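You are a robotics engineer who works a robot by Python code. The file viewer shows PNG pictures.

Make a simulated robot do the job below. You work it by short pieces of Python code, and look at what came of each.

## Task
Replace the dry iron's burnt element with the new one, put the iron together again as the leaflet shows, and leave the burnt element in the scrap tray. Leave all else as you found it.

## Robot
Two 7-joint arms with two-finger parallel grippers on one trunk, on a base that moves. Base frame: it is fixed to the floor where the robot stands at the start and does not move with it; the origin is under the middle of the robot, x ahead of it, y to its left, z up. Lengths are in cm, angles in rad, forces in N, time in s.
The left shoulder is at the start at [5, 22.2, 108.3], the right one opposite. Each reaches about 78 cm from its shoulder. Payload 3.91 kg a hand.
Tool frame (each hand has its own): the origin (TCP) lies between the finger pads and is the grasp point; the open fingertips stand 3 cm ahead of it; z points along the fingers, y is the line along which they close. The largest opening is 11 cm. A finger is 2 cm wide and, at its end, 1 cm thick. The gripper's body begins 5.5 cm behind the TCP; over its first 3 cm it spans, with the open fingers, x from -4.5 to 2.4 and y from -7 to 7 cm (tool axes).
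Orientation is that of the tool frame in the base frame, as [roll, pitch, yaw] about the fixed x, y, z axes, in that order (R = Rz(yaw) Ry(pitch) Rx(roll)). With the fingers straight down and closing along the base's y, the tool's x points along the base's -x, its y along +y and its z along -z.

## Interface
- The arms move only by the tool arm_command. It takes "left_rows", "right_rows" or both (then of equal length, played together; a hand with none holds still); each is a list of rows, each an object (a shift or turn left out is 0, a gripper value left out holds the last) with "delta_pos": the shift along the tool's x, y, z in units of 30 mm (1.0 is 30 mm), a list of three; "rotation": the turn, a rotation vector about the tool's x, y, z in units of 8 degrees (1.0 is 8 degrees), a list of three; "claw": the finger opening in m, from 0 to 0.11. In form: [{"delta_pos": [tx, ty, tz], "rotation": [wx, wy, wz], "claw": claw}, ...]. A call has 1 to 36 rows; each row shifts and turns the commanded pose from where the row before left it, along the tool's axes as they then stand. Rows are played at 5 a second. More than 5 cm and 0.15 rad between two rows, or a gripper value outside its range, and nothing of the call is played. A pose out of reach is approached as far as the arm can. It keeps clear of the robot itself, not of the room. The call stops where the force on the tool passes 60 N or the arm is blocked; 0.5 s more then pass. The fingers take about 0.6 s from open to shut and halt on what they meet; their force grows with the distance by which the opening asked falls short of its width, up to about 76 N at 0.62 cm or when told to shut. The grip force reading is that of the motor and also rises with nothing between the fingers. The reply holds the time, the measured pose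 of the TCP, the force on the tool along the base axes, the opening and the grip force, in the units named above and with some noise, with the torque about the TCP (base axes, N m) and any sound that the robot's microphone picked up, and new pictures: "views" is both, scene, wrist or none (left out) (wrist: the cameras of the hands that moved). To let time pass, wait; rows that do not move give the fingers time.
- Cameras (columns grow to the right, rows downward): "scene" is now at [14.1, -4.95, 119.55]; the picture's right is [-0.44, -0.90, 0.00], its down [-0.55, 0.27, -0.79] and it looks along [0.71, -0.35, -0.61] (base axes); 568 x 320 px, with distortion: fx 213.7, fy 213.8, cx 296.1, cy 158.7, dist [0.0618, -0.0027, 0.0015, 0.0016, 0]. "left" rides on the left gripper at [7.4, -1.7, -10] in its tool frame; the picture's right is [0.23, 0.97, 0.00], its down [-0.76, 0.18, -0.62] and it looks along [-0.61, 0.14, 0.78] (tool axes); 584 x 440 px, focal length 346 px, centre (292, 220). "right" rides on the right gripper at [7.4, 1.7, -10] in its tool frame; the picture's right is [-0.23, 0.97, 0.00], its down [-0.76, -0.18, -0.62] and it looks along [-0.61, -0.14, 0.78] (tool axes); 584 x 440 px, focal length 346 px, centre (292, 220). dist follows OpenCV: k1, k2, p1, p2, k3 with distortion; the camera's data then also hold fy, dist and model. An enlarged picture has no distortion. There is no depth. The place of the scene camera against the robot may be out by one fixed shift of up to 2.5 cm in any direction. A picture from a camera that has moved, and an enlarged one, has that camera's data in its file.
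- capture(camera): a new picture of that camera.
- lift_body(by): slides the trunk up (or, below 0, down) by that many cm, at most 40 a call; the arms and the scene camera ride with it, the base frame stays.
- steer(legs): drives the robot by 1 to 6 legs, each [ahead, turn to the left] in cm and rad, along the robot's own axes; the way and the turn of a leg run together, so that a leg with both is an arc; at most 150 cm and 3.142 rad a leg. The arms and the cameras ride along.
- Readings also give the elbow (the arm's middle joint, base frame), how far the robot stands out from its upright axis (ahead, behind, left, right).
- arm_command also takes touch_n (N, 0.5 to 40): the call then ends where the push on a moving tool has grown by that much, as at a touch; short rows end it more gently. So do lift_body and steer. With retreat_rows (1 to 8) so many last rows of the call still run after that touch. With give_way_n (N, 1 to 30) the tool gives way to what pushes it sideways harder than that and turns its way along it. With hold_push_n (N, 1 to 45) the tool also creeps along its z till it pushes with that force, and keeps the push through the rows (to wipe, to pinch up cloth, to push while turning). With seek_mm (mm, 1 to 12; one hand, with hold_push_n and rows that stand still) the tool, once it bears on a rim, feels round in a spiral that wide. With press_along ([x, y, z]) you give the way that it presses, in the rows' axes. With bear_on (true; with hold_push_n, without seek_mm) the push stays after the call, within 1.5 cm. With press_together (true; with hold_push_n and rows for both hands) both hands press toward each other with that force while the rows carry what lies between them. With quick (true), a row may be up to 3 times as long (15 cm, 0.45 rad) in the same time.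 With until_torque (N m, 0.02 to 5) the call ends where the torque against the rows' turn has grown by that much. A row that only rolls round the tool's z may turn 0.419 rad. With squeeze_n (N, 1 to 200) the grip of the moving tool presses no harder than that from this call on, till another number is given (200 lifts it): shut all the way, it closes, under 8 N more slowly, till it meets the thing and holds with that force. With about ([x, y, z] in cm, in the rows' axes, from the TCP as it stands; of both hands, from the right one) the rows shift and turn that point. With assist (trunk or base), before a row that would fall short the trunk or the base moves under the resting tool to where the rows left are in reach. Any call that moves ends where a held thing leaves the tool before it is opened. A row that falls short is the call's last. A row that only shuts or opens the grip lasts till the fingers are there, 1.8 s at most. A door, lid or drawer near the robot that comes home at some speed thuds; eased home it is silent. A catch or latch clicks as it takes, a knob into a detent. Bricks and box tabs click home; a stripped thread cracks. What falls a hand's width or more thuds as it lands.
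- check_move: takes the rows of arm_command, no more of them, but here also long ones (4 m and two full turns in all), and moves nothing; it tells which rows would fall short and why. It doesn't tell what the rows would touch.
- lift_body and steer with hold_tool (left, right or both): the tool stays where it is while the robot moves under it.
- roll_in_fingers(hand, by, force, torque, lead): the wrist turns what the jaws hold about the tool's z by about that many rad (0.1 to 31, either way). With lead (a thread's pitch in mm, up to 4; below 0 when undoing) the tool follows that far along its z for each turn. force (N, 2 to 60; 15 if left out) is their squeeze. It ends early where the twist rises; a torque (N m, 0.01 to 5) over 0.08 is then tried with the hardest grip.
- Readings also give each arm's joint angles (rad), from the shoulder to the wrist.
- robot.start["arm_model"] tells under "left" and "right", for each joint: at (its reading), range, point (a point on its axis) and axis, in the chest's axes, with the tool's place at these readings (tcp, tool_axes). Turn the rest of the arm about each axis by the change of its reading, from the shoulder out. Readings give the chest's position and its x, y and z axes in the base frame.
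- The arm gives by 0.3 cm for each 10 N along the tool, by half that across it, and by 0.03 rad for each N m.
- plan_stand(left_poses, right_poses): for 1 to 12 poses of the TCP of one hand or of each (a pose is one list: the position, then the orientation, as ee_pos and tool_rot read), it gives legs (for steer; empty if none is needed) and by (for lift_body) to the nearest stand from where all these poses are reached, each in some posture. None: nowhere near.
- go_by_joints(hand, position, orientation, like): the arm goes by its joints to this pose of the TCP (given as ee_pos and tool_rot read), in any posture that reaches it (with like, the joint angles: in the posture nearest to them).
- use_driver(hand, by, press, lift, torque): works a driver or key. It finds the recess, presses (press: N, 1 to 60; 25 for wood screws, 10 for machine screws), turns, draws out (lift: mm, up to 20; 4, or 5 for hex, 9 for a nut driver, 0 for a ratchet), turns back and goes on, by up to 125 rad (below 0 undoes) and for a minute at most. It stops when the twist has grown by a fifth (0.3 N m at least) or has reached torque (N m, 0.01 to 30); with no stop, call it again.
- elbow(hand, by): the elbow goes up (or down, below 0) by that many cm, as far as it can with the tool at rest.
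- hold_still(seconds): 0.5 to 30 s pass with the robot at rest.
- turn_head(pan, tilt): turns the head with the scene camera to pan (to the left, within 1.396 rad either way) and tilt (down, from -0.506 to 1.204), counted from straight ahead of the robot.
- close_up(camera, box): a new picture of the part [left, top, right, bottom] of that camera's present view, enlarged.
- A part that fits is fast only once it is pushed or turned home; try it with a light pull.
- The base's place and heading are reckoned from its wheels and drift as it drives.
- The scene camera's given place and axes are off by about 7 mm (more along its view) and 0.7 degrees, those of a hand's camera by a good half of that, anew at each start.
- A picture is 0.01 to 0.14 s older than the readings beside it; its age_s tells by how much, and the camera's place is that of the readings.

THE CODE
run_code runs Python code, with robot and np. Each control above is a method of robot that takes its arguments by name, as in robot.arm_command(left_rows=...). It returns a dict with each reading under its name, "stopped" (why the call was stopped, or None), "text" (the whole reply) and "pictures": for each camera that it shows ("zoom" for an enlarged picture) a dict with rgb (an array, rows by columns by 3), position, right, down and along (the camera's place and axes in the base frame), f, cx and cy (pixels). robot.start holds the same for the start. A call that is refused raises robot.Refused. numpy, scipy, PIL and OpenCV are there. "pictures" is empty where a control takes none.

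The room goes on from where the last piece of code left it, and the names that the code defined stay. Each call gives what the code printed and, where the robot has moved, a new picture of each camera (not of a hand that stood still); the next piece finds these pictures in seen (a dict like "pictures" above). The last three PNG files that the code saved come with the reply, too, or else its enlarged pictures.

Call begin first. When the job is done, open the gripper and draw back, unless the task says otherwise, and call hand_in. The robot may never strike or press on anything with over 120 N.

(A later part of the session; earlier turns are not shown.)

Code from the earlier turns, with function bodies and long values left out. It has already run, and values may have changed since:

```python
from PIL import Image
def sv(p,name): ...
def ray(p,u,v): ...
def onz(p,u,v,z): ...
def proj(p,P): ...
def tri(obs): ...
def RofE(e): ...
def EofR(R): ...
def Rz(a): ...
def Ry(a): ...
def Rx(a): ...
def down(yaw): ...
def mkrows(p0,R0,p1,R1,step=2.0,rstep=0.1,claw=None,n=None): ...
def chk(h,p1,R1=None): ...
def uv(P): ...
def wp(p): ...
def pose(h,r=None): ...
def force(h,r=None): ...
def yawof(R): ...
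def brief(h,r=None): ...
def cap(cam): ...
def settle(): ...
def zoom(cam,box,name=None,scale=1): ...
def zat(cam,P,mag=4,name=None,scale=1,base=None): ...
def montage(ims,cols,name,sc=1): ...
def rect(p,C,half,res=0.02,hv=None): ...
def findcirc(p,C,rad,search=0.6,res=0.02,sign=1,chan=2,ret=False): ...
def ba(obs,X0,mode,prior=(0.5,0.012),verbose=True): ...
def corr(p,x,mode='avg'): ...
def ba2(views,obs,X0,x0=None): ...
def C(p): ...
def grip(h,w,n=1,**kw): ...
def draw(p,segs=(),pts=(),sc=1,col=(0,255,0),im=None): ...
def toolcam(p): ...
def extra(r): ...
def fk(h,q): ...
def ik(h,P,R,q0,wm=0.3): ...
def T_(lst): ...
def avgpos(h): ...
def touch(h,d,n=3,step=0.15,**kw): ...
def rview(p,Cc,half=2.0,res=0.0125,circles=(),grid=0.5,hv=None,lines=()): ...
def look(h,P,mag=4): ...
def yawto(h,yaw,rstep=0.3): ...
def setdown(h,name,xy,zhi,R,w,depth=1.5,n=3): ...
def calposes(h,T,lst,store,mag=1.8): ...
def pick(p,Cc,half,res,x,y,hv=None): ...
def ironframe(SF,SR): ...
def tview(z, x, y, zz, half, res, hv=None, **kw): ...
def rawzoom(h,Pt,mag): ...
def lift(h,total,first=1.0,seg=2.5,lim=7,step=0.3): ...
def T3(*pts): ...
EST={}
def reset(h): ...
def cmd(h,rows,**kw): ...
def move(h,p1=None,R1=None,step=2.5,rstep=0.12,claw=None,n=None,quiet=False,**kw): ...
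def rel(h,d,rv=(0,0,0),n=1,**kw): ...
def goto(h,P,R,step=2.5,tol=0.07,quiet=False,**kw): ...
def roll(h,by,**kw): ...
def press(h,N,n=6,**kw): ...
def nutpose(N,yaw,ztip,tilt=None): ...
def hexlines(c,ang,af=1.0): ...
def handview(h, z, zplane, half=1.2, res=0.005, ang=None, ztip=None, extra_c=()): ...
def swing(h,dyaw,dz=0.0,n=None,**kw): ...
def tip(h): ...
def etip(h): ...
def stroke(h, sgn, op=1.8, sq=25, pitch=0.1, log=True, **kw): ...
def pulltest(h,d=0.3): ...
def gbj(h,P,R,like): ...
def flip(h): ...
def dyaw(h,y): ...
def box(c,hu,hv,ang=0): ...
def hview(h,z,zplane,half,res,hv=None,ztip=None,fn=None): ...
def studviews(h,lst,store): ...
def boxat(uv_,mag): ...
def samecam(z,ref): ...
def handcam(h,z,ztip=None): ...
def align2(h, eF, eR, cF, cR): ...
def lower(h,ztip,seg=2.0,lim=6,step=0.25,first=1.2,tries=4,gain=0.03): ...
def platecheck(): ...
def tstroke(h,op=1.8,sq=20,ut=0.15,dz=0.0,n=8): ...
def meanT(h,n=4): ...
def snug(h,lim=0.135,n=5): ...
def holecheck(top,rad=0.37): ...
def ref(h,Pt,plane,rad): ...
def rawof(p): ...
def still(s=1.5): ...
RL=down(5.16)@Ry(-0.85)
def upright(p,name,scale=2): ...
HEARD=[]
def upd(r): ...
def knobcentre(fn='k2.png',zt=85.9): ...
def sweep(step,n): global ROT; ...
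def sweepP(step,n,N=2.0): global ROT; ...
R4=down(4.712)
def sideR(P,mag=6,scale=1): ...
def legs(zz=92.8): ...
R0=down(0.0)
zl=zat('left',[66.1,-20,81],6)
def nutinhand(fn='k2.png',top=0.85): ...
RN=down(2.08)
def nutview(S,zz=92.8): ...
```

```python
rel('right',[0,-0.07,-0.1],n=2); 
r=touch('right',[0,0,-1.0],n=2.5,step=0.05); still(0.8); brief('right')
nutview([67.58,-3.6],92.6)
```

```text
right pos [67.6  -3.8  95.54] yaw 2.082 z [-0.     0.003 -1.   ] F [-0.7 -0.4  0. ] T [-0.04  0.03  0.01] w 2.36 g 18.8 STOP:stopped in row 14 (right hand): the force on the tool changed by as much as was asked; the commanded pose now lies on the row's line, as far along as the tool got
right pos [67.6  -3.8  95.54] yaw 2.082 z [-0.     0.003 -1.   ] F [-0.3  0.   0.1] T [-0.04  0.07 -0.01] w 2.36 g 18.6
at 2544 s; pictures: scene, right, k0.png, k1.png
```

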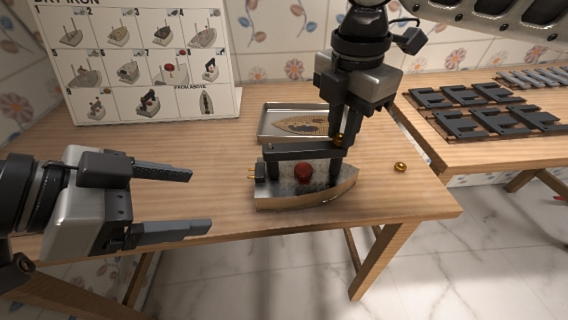

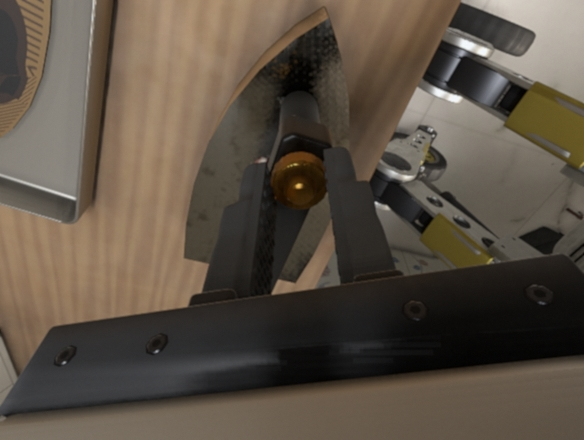

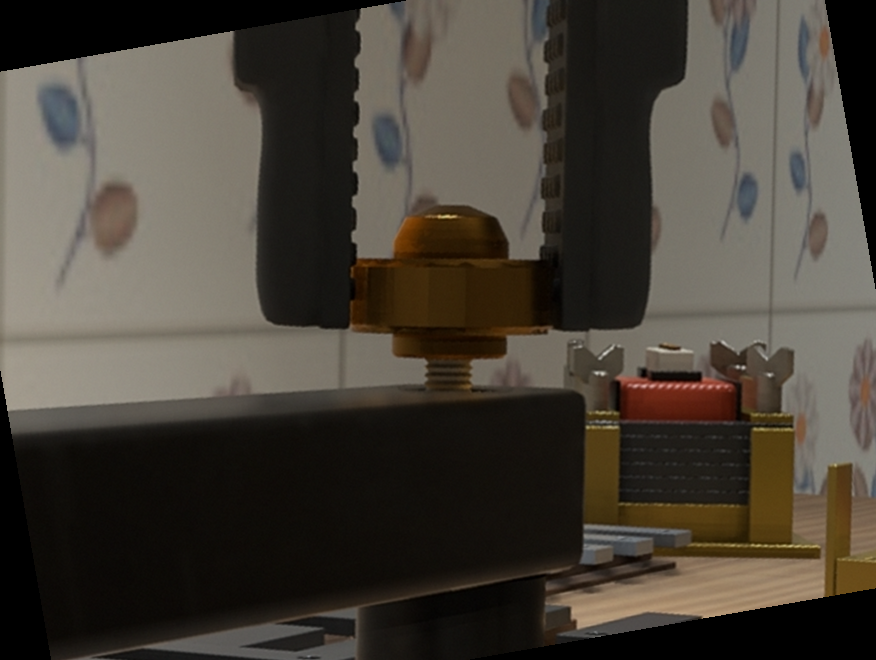

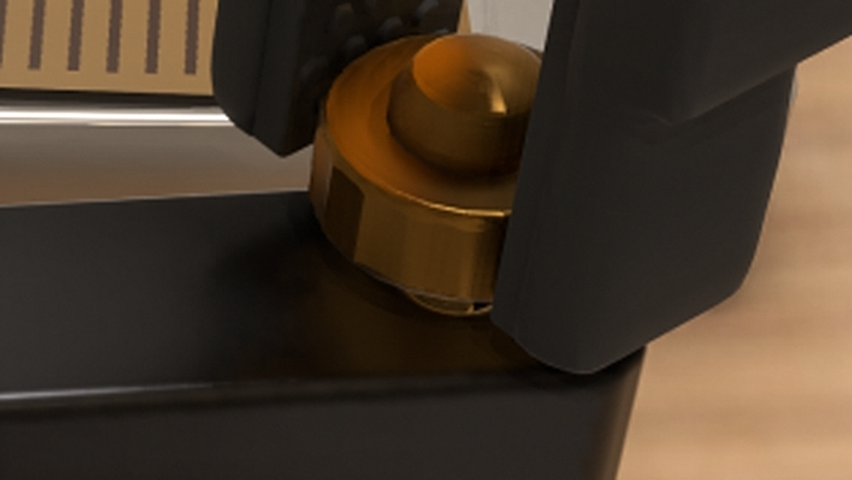

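```python
grip('right',3.4); still(0.5); reset('right')
def nutchk(fn,top=0.87):
    zr=rawzoom('right',[0,0,3-top],4)
    a,q,c=hview('right',zr,zr['tp'][2]-3+top,2.0,0.01,fn=lambda c,ang:([(c,1.14),(c,0.1)],[]))
    return a
a1=nutchk(0)
yawto('right',0.51); still(0.5); a2=nutchk(0); brief('right')
Image.fromarray(np.hstack([a1,a2])).save('k2.png')
upright(zat('left',[67.58,-3.6,92.6],6,base=C(cap('left'))),'k0.png',1.5);
```

```text
right pos [67.7  -3.56 95.42] yaw 0.510 z [ 0.003 -0.002 -1.   ] F [ 0.   0.3 -0.4] T [-0.04 -0.04 -0.01] w 3.43 g 0.1
at 2547 s; pictures: scene, right, k2.png, k0.png
```

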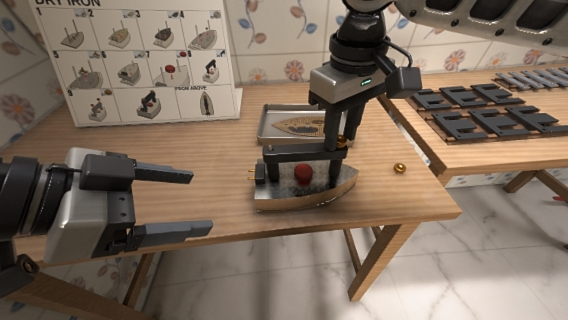

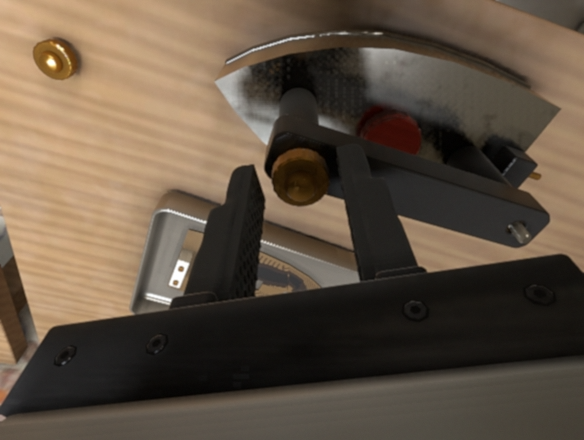

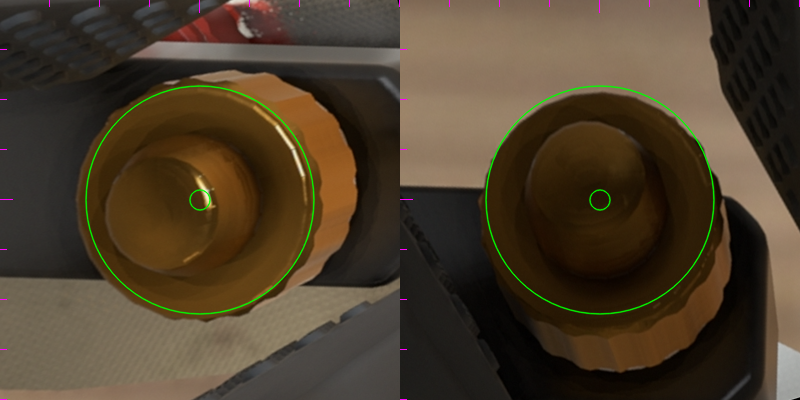

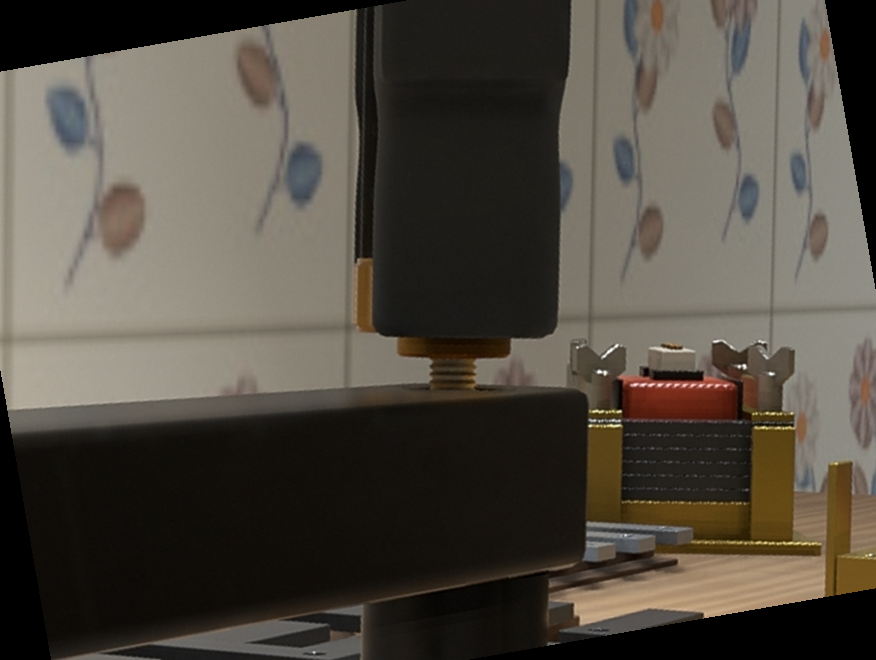

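```python
rel('right',[-0.03,0.04,0],n=1)
r=roll('right',12.5,force=18,lead=1.0)
upright(zat('left',[67.58,-3.6,92.6],6,base=C(cap('left'))),'k0.png',1.5);
```

```text
right pos [67.45 -3.66 95.24] yaw 0.569 z [ 0.007 -0.007 -1.   ] F [-0.1 -0.1  0. ] T [-0.03  0.04  0.03] w 3.66 g 0.2 
['fingers rolled: 12.497', 'strokes: 6'] 2593.5
at 2594 s; pictures: scene, right, k0.png
```

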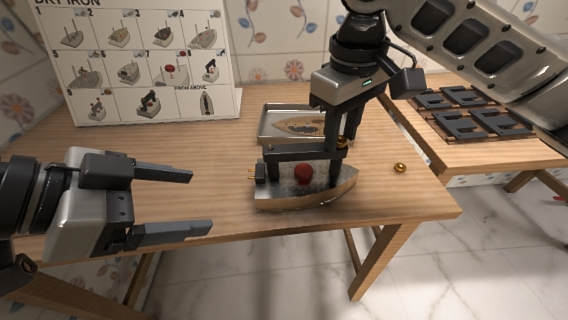

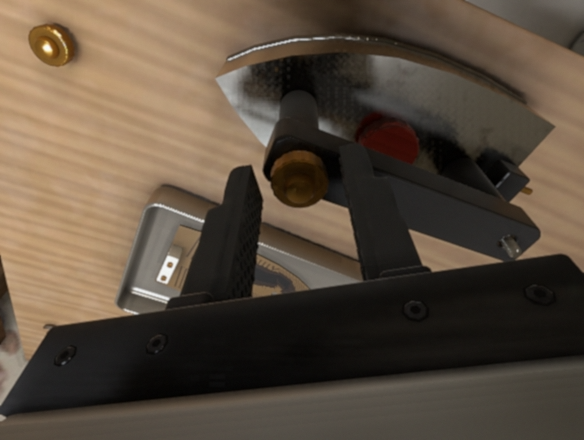

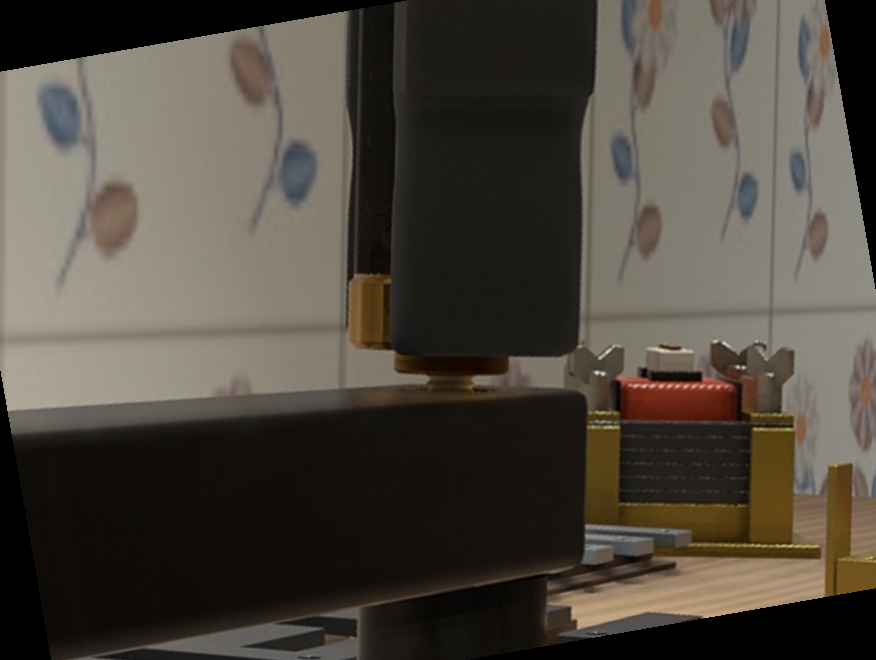

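```python
a1=nutchk(0)
rel('right',[0.09,0.04,0],n=2); still(0.5); a2=nutchk(0)
Image.fromarray(np.hstack([a1,a2])).save('k2.png')
upright(zat('left',[67.58,-3.6,92.6],6,base=C(cap('left'))),'k0.png',1.5);
```

```text
at 2595 s; pictures: scene, k2.png, k0.png
```

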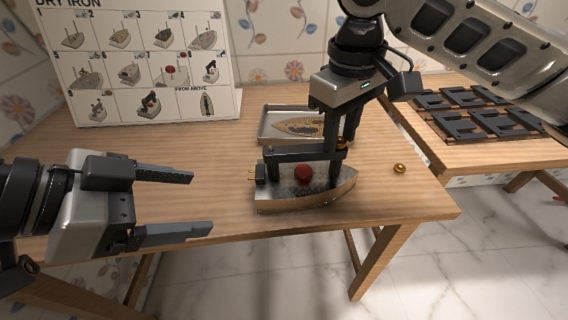

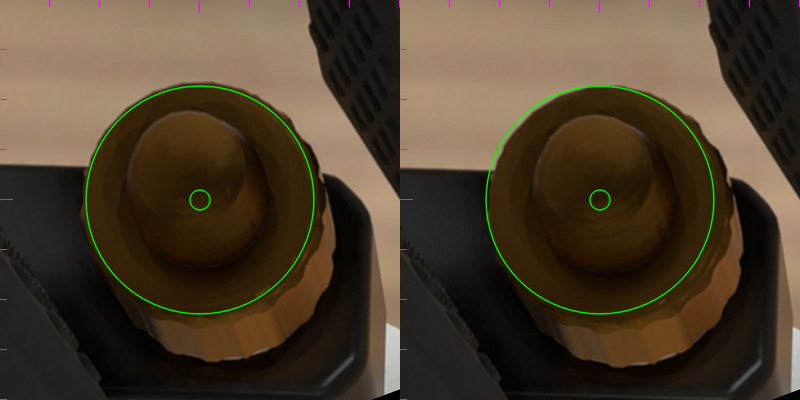

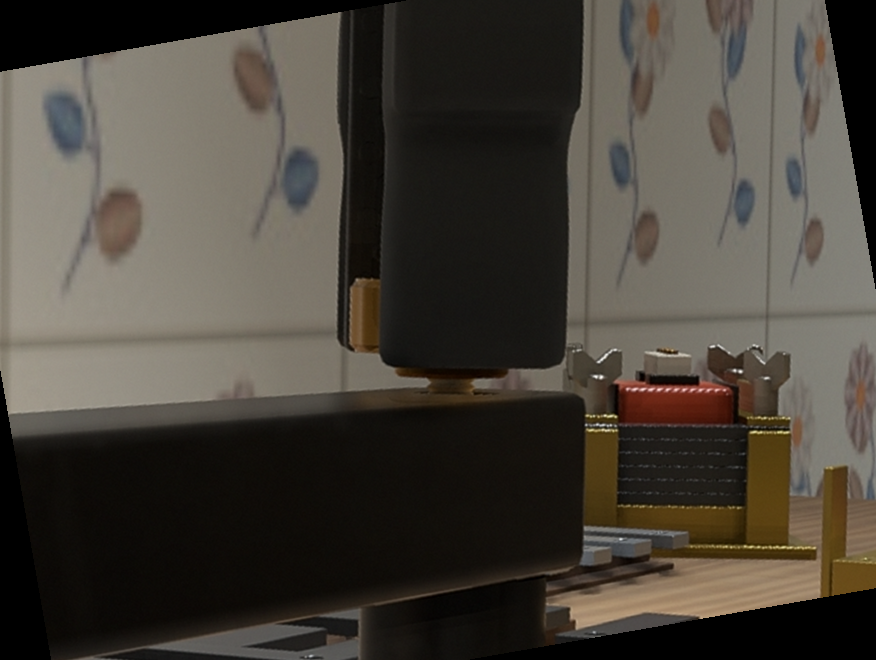

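```python
rel('right',[-0.01,-0.05,0.13],n=2); still(0.5); brief('right')
r=roll('right',16,force=18,lead=1.0,torque=0.14)
upright(zat('left',[67.58,-3.6,92.6],6,base=C(cap('left'))),'k0.png',1.5);
```

```text
right pos [67.6  -3.68 95.44] yaw 0.569 z [ 0.007 -0.007 -1.   ] F [0.1 0.1 0.2] T [0.   0.   0.02] w 3.66 g 0.1 
right pos [67.53 -3.75 95.16] yaw 0.630 z [ 0.018 -0.009 -1.   ] F [-0.   0.3  0.2] T [-0.   -0.01  0.02] w 3.55 g 0.0 STOP:the twist at the wrist rose to the torque asked for
['fingers rolled: 12.968', 'strokes: 7', 'stopped: the twist at the wrist rose to the torque asked for'] 2648.6
at 2649 s; pictures: scene, right, k0.png
```

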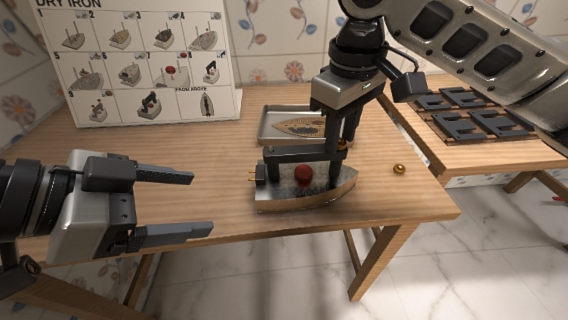

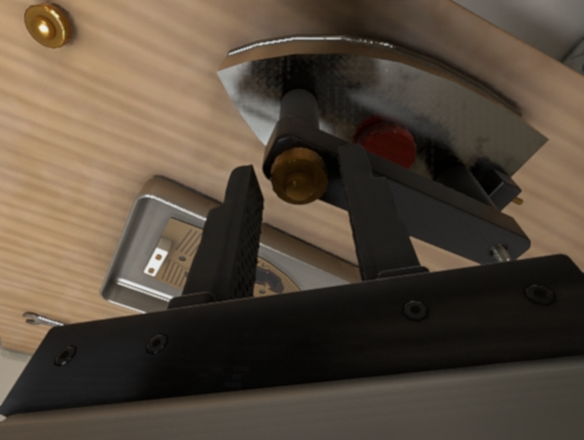

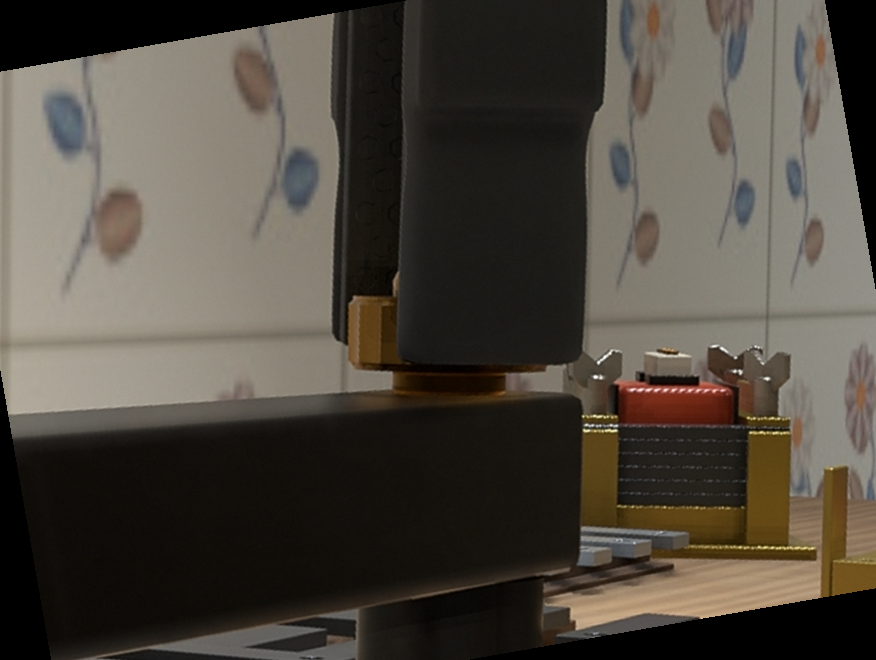

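```python
reset('right'); rel('right',[0,0,4],n=5,touch_n=6); grip('right',3.8); reset('right')
goto('right',[70.45,-19.87,99],down(0.3),step=2.0)
goto('right',[70.45,-19.87,86],R0,step=1.5,touch_n=6)
goto('right',[70.45,-19.87,83.4],R0,step=0.4,touch_n=4); still(0.5)
nutinhand('k2.png',0.82)
```

```text
right pos [ 70.44 -19.91  98.84] yaw 0.300 z [-0.002 -0.003 -1.   ] F [-0.4  0.2  0. ] T [ 0.01 -0.   -0.02] w 3.75 g 0.0 
right pos [ 70.44 -19.82  85.93] yaw 0.003 z [-0.     0.004 -1.   ] F [ 0.2 -0.  -0.1] T [-0.01  0.03  0.02] w 3.75 g 0.0 
right pos [ 70.39 -19.76  83.45] yaw 0.003 z [-0.     0.004 -1.   ] F [-0.9 -0.1  0.1] T [-0.03 -0.04  0.05] w 3.75 g 0.1
at 2663 s; pictures: scene, right, k2.png
```

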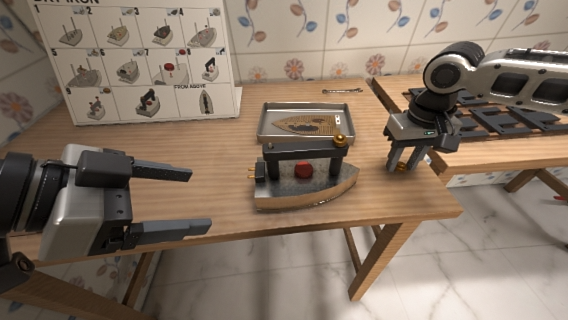

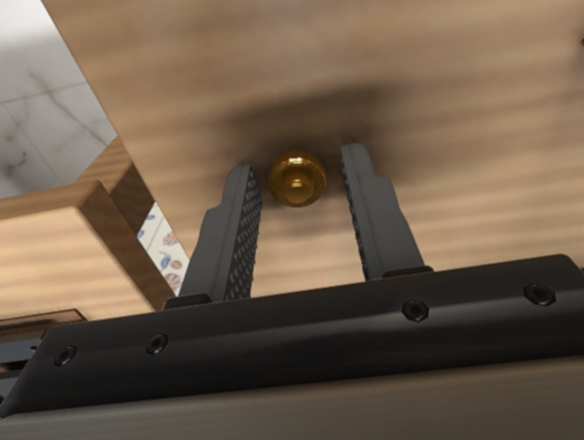

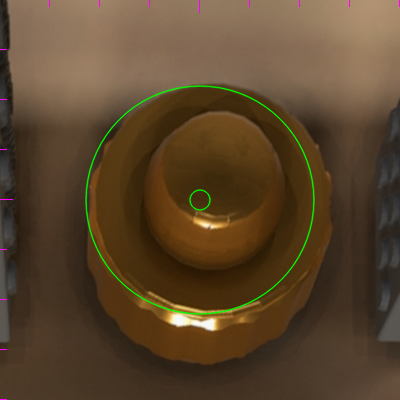

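```python
rel('right',[0.02,-0.1,-0.06],n=2,touch_n=3); grip('right',2.8); grip('right',0,squeeze_n=20); still(0.8); brief('right')
ok=lift('right',2.0,first=0.8); nutinhand('k2.png',0.88)
goto('right',[70.4,-19.9,99.5],R0,step=1.5)
yawto('right',2.08)
goto('right',[67.9,-3,99.5],RN,step=1.8,touch_n=8)
goto('right',[67.9,8.25,99.5],RN,step=1.5,touch_n=8)
goto('right',[67.9,8.25,96.25],RN,step=0.5,touch_n=3)
nutview([67.88,8.36])
```

```text
right pos [ 70.41 -19.95  83.31] yaw 0.005 z [ 0.002  0.002 -1.   ] F [0.2 0.2 0.1] T [0.   0.01 0.01] w 2.39 g 20.0 
right pos [ 70.42 -19.9   84.09] yaw 0.005 z [ 0.002  0.003 -1.   ] F [-0.8 -0.4 -1.1] T [-0.02  0.    0.01] w 2.39 g 20.5 
right pos [ 70.43 -20.26  85.22] yaw 0.005 z [ 0.002  0.002 -1.   ] F [-0.6  0.1  0. ] T [0.02 0.01 0.02] w 2.39 g 19.9 
right pos [ 70.5  -20.02  99.49] yaw -0.005 z [ 0.002  0.002 -1.   ] F [ 0.1  0.4 -0.5] T [-0.   -0.01  0.02] w 2.39 g 20.6 
right pos [68.04 -3.02 99.4 ] yaw 2.077 z [-0.     0.003 -1.   ] F [ 0.4 -0.  -0.4] T [ 0.02 -0.    0.  ] w 2.39 g 20.1 
right pos [68.1   8.15 99.41] yaw 2.077 z [-0.     0.003 -1.   ] F [-0.5  1.   0.3] T [-0.03 -0.    0.01] w 2.39 g 19.7 
right pos [68.05  8.3  96.26] yaw 2.077 z [-0.     0.003 -1.   ] F [-0.2 -0.3 -0.2] T [0.   0.01 0.02] w 2.39 g 19.9
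at 2686 s; pictures: scene, right, k2.png, k0.png, k1.png
```

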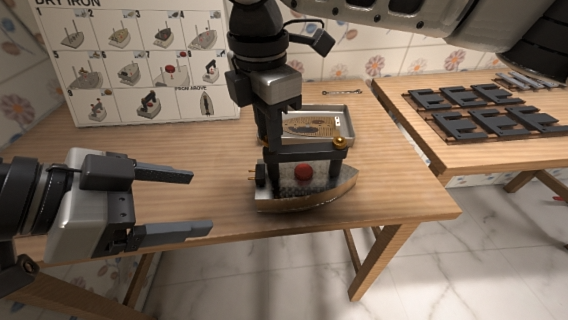

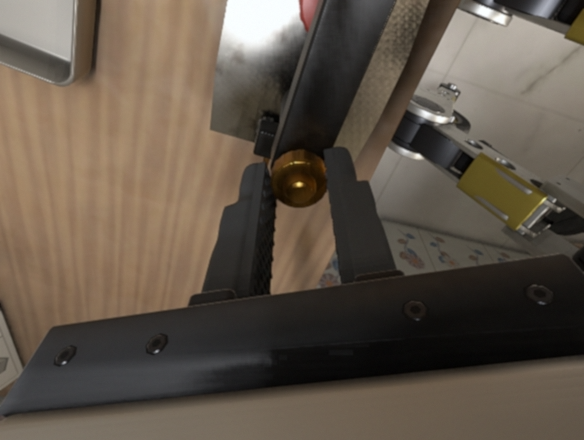

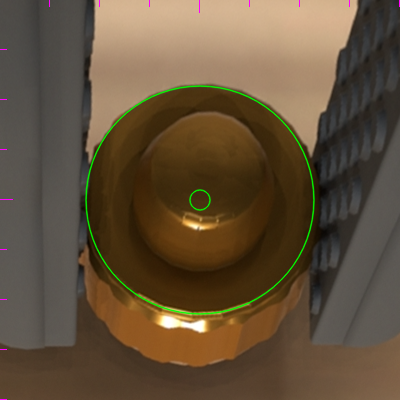

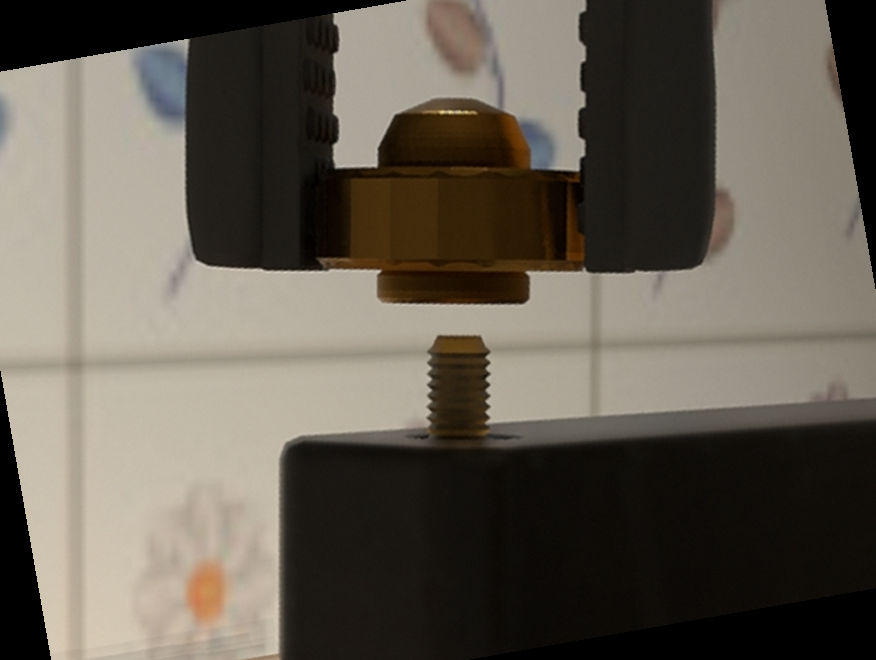

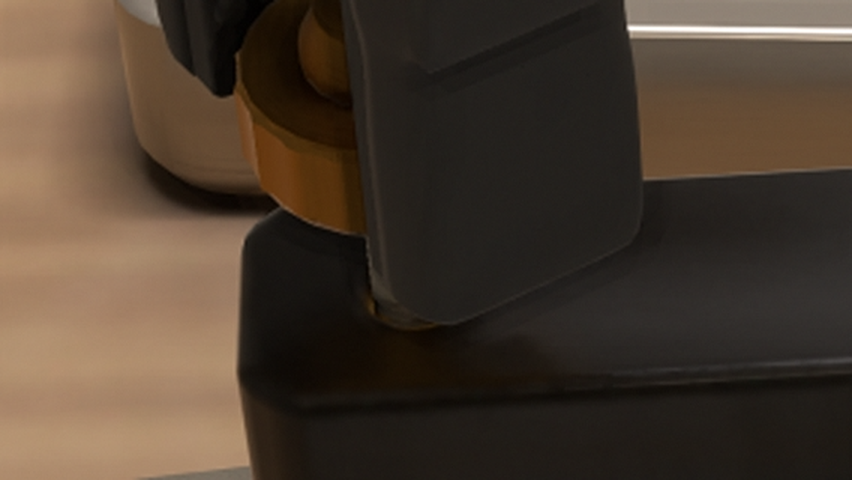

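```python
rel('right',[-0.05,-0.04,-0.15],n=2); 
r=touch('right',[0,0,-1.0],n=2.5,step=0.05); still(0.8); brief('right')
nutview([67.88,8.36],92.6)
```

```text
right pos [67.91  8.31 95.47] yaw 2.077 z [-0.     0.003 -1.   ] F [-0.3 -0.1  0.3] T [ 0.03  0.03 -0.03] w 2.36 g 18.6 STOP:stopped in row 15 (right hand): the force on the tool changed by as much as was asked; the commanded pose now lies on the row's line, as far along as the tool got
right pos [67.91  8.31 95.47] yaw 2.077 z [-0.     0.003 -1.   ] F [-0.1  0.3 -0.2] T [ 0.04 -0.05  0.  ] w 2.36 g 18.5
at 2691 s; pictures: scene, right, k0.png, k1.png
```

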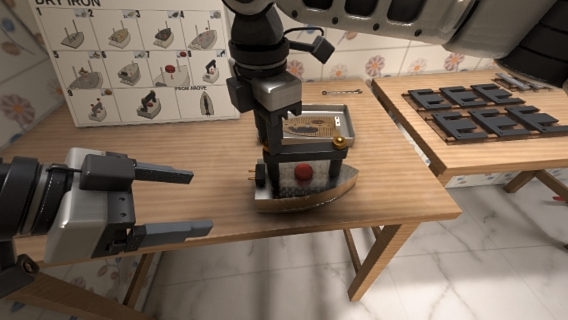

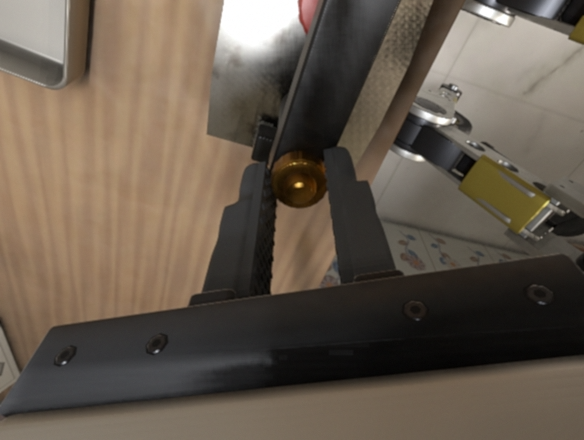

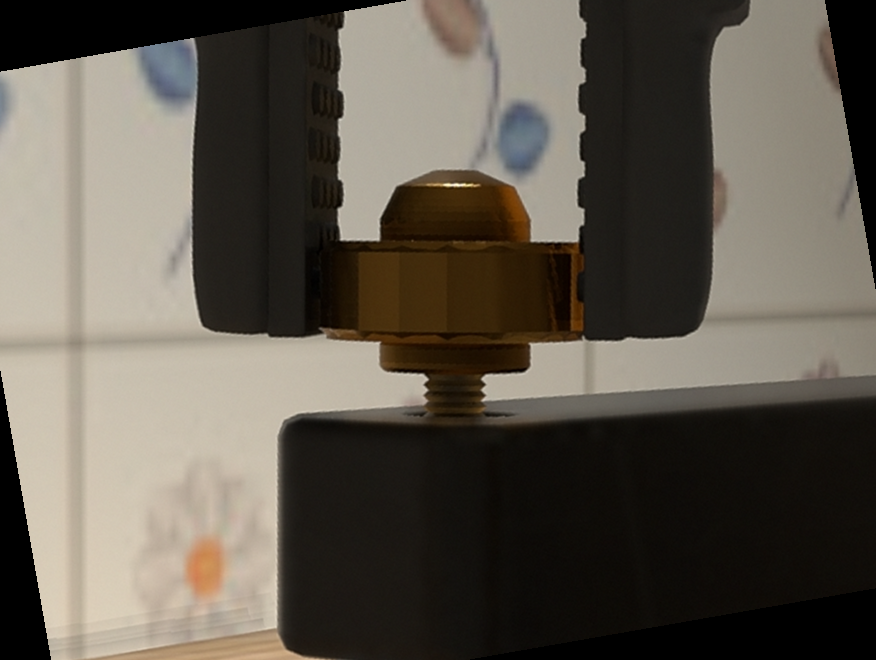

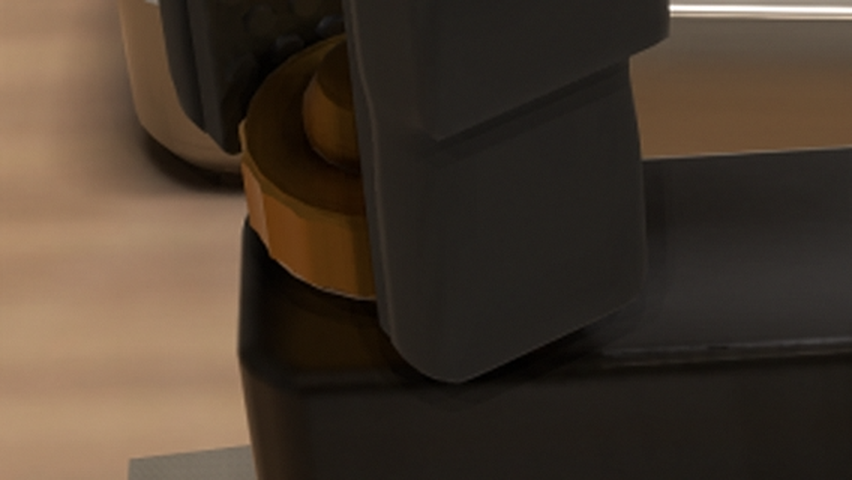

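```python
grip('right',3.4); still(0.5); reset('right')
a1=nutchk(0)
yawto('right',0.6); still(0.5); a2=nutchk(0); brief('right')
Image.fromarray(np.hstack([a1,a2])).save('k2.png')
```

```text
right pos [67.93  8.18 95.37] yaw 0.604 z [ 0.002  0.001 -1.   ] F [-0.1 -0.1  0.6] T [0.01 0.02 0.  ] w 3.47 g 0.1
at 2694 s; pictures: scene, right, k2.png
```

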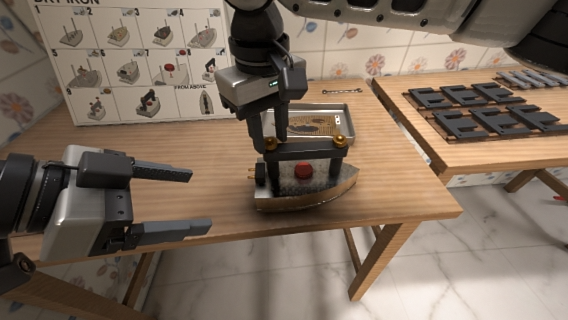

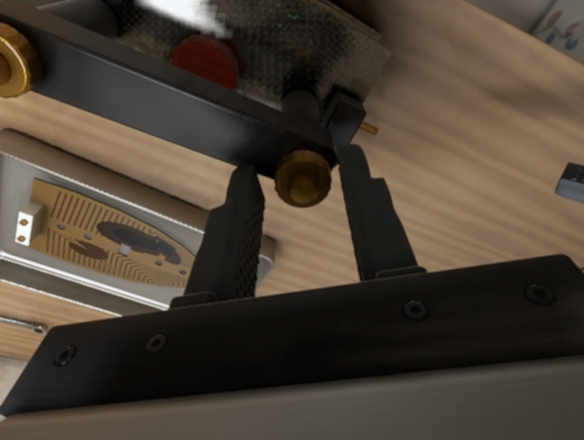

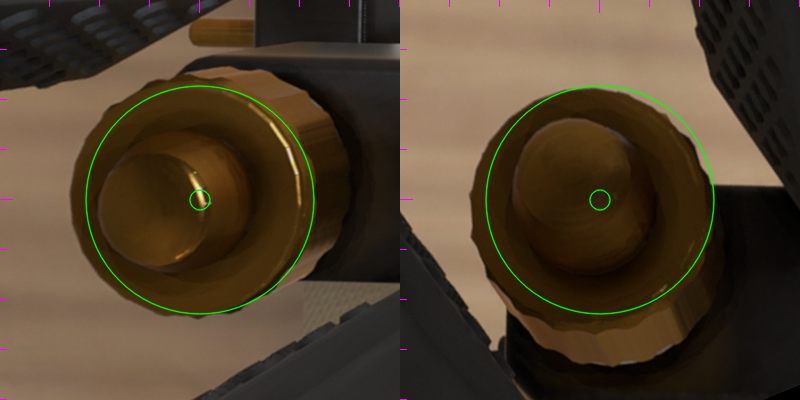

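```python
rel('right',[0,0.13,0],n=2); still(0.5); a1=nutchk(0)
r=roll('right',12.5,force=18,lead=1.0)
a2=nutchk(0); Image.fromarray(np.hstack([a1,a2])).save('k2.png')
upright(zat('left',[67.88,8.36,92.6],6,base=C(cap('left'))),'k0.png',1.5);
```

```text
right pos [67.88  8.28 95.49] yaw 0.663 z [ 0.001  0.004 -1.   ] F [0.1 0.2 0.2] T [-0.03 -0.01  0.02] w 3.76 g 0.1 
['fingers rolled: 12.497', 'strokes: 6'] 2741.5
at 2742 s; pictures: scene, right, k2.png, k0.png
```

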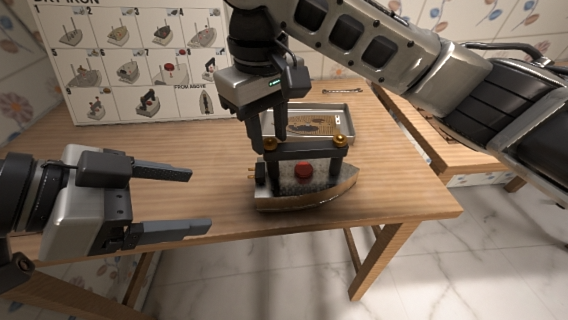

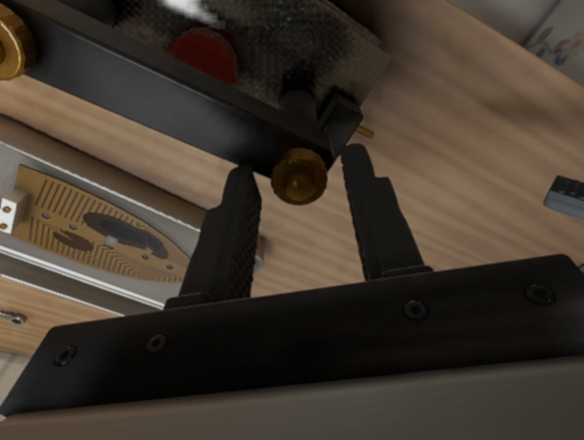

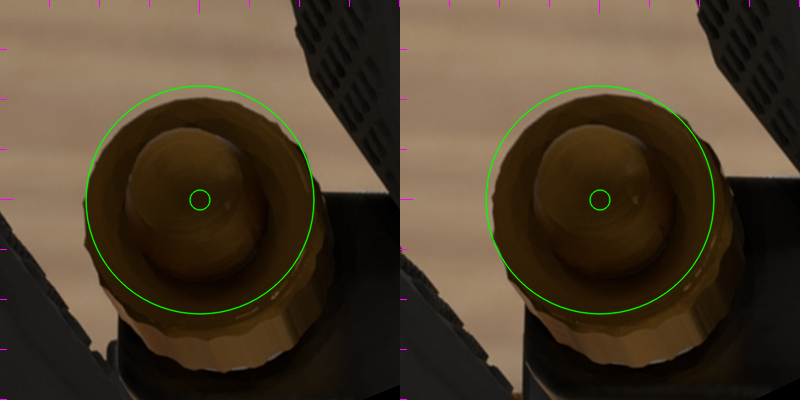

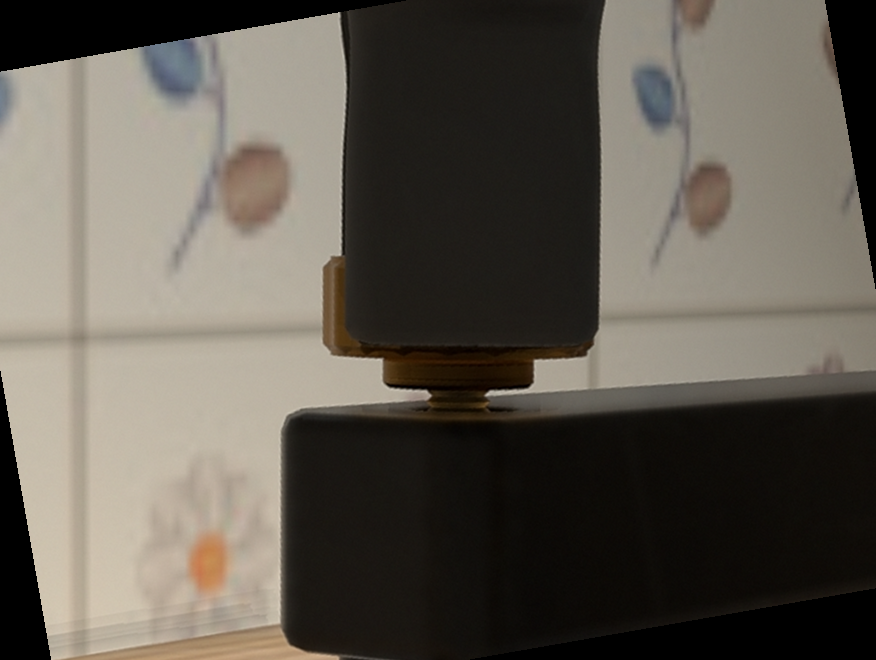

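```python
rel('right',[0,-0.02,-0.07],n=1); still(0.5)
r=roll('right',16,force=18,lead=1.0,torque=0.14)
upright(zat('left',[67.88,8.36,92.6],6,base=C(cap('left'))),'k0.png',1.5);
```

```text
right pos [67.89  8.36 95.  ] yaw 0.636 z [ 0.009 -0.003 -1.   ] F [ 0.2 -0.1 -0.3] T [-0.01 -0.    0.01] w 3.55 g 0.1 STOP:the twist at the wrist rose to the torque asked for
['fingers rolled: 12.968', 'strokes: 7', 'stopped: the twist at the wrist rose to the torque asked for'] 2795.6
at 2796 s; pictures: scene, right, k0.png
```

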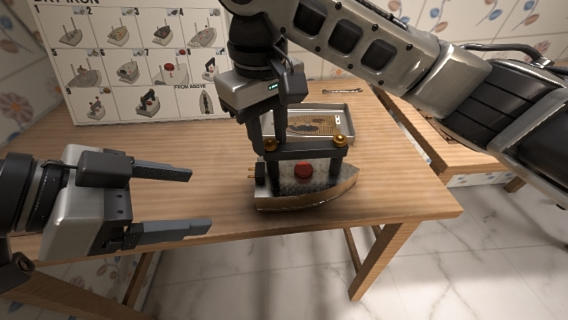

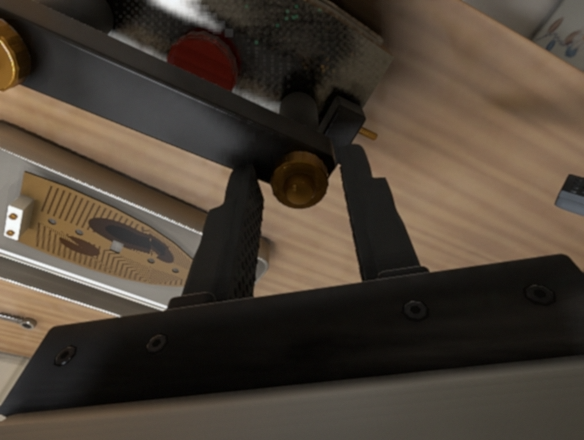

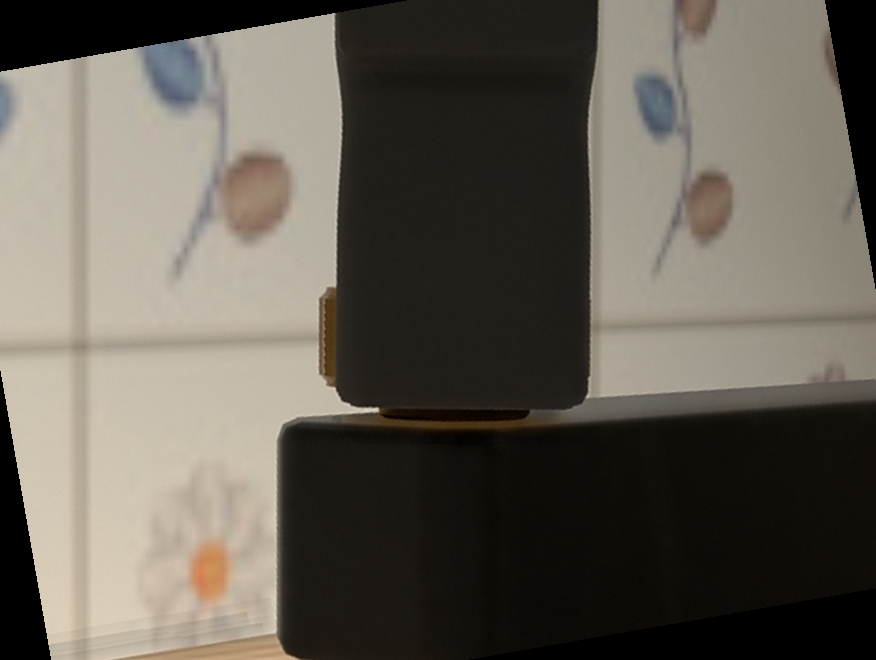

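```python
reset('right'); rel('right',[0,0,5],n=6,touch_n=6); grip('right',8); reset('right')
goto('right',[64,-22,104],down(0.6),step=2.0)
upright(zat('left',[67.7,2.4,88.5],2.0,base=C(cap('left'))),'k0.png',1.7)
zoom('scene',[235,80,380,222],'k1.png',1.7)
goto('left',[56.5,19,87],down(5.3)@Ry(-0.85),step=1.0,touch_n=6)
upright(zat('left',[67.7,2.45,85.2],5,base=C(cap('left'))),'k2.png',1.5); print(HEARD)
```

```text
right pos [ 63.95 -22.13 103.99] yaw 0.600 z [-0.001  0.002 -1.   ] F [ 0.1  0.2 -0.1] T [-0.03 -0.01 -0.03] w 7.97 g 0.1 
est reset [2.036 1.938 5.08 ] [-0.004  0.002 -0.127]
OFF by [2.036 1.938 5.08 ] ['left hand out of reach, approached as far as the arm can: row 1 (row 1: joint 4 at its end (1 is at the shoulder); short by 0.5 cm and 0.017 rad)', "left joints allow a turn about the tool's z of: [3.142, -2.793]"]
left pos [58.54 20.94 92.08] yaw -1.106 z [ 0.332 -0.675 -0.658] F [ 0.   0.2 -0.3] T [ 0.02 -0.02 -0.01] w 9.06 g 0.2 
[(2292.5, 'heard: pop'), (2344.7, 'heard: snap'), (2397.4, 'heard: snap')]
at 2804 s; pictures: scene, right, left, k0.png, k1.png, k2.png
```

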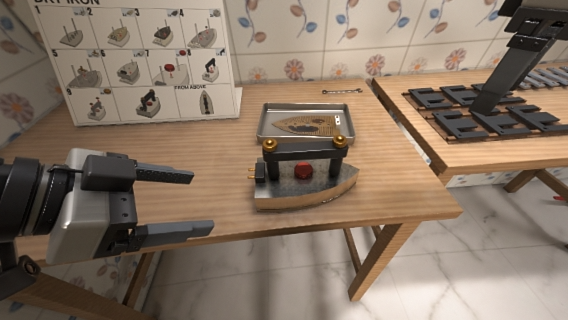

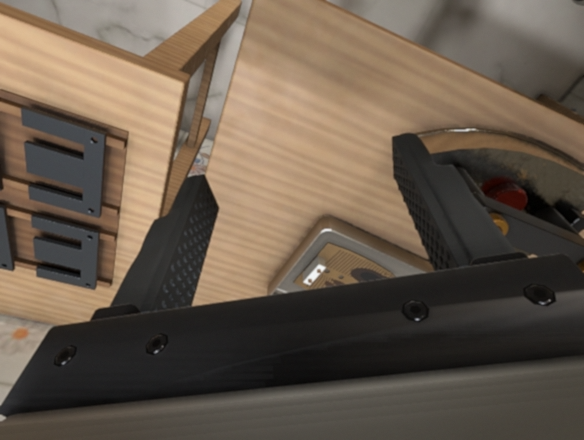

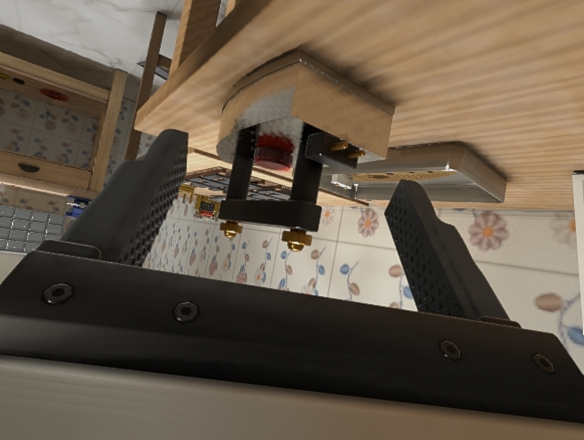

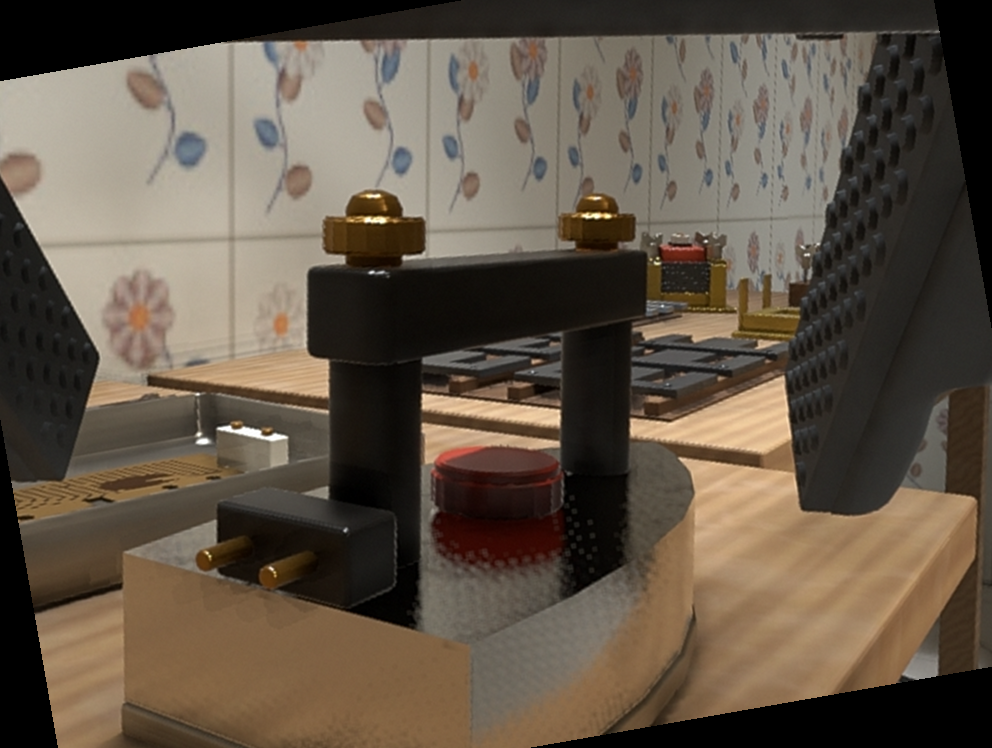

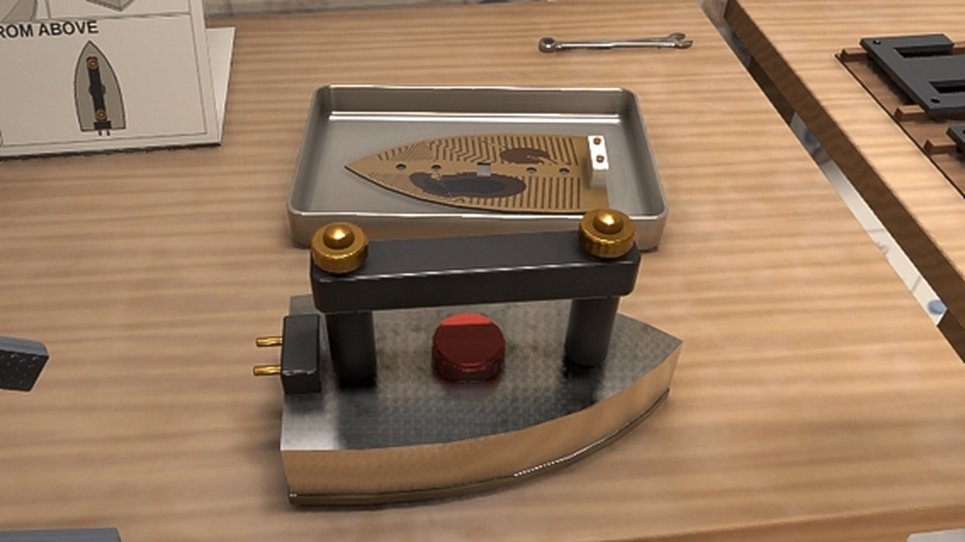

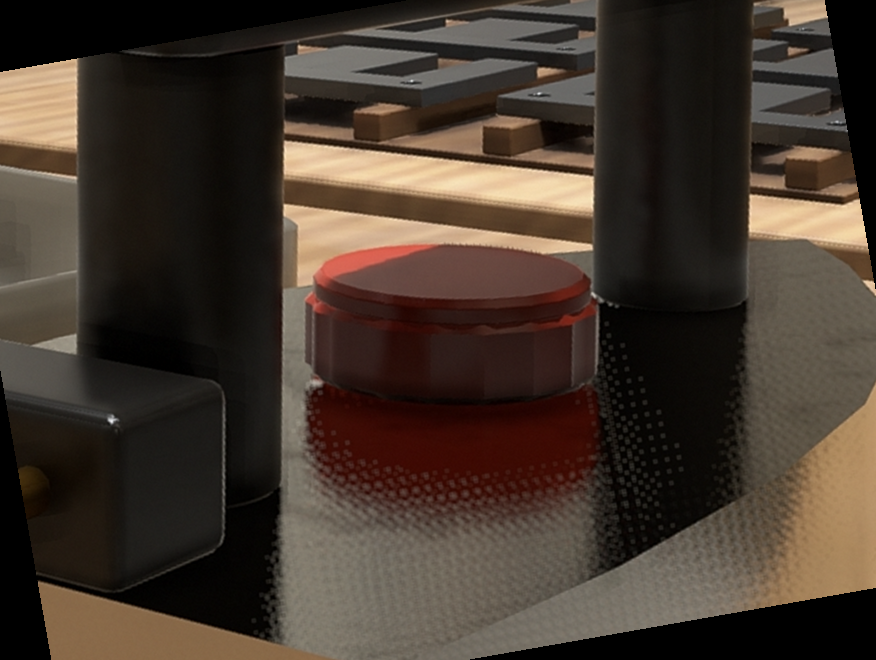

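```python
reset('left')
goto('left',[58.5,21,87],RL,step=1.0,touch_n=6)
upright(zat('left',[67.7,2.45,85.6],6,base=C(cap('left'))),'k0.png',1.5)
goto('left',[59,25,97],RL,step=1.5)
print(chk('left',[62,38,106],R4))
goto('left',[62,38,106],R4,step=2.0)
goto('right',[62,-24,108],down(0.6),step=2.0)
still(2)
s0=np.asarray(robot.start['pictures']['scene']['rgb']).astype(np.uint8)
Image.fromarray(s0).resize((1136,640),Image.LANCZOS).save('k1.png')
zoom('scene',[20,0,260,135],'k2.png',1.8)
```

```text
left pos [58.49 21.08 86.96] yaw -1.127 z [ 0.324 -0.678 -0.66 ] F [1.3 0.2 0. ] T [ 0.02 -0.02  0.01] w 9.06 g 0.0 
left pos [59.04 25.02 97.01] yaw -1.125 z [ 0.325 -0.677 -0.66 ] F [-0.3 -1.4 -0.8] T [-0.01  0.02 -0.01] w 9.06 g 0.1 
every row is in reach
left pos [ 62.12  38.07 106.11] yaw -1.571 z [-0.005  0.004 -1.   ] F [0.1 0.4 0.3] T [0.03 0.04 0.01] w 9.06 g 0.0 
right pos [ 61.82 -23.88 108.01] yaw 0.600 z [-0.003 -0.005 -1.   ] F [-0.   0.3  0.1] T [-0.06 -0.02  0.01] w 7.97 g 0.1
at 2814 s; pictures: scene, right, left, k0.png, k1.png, k2.png
```

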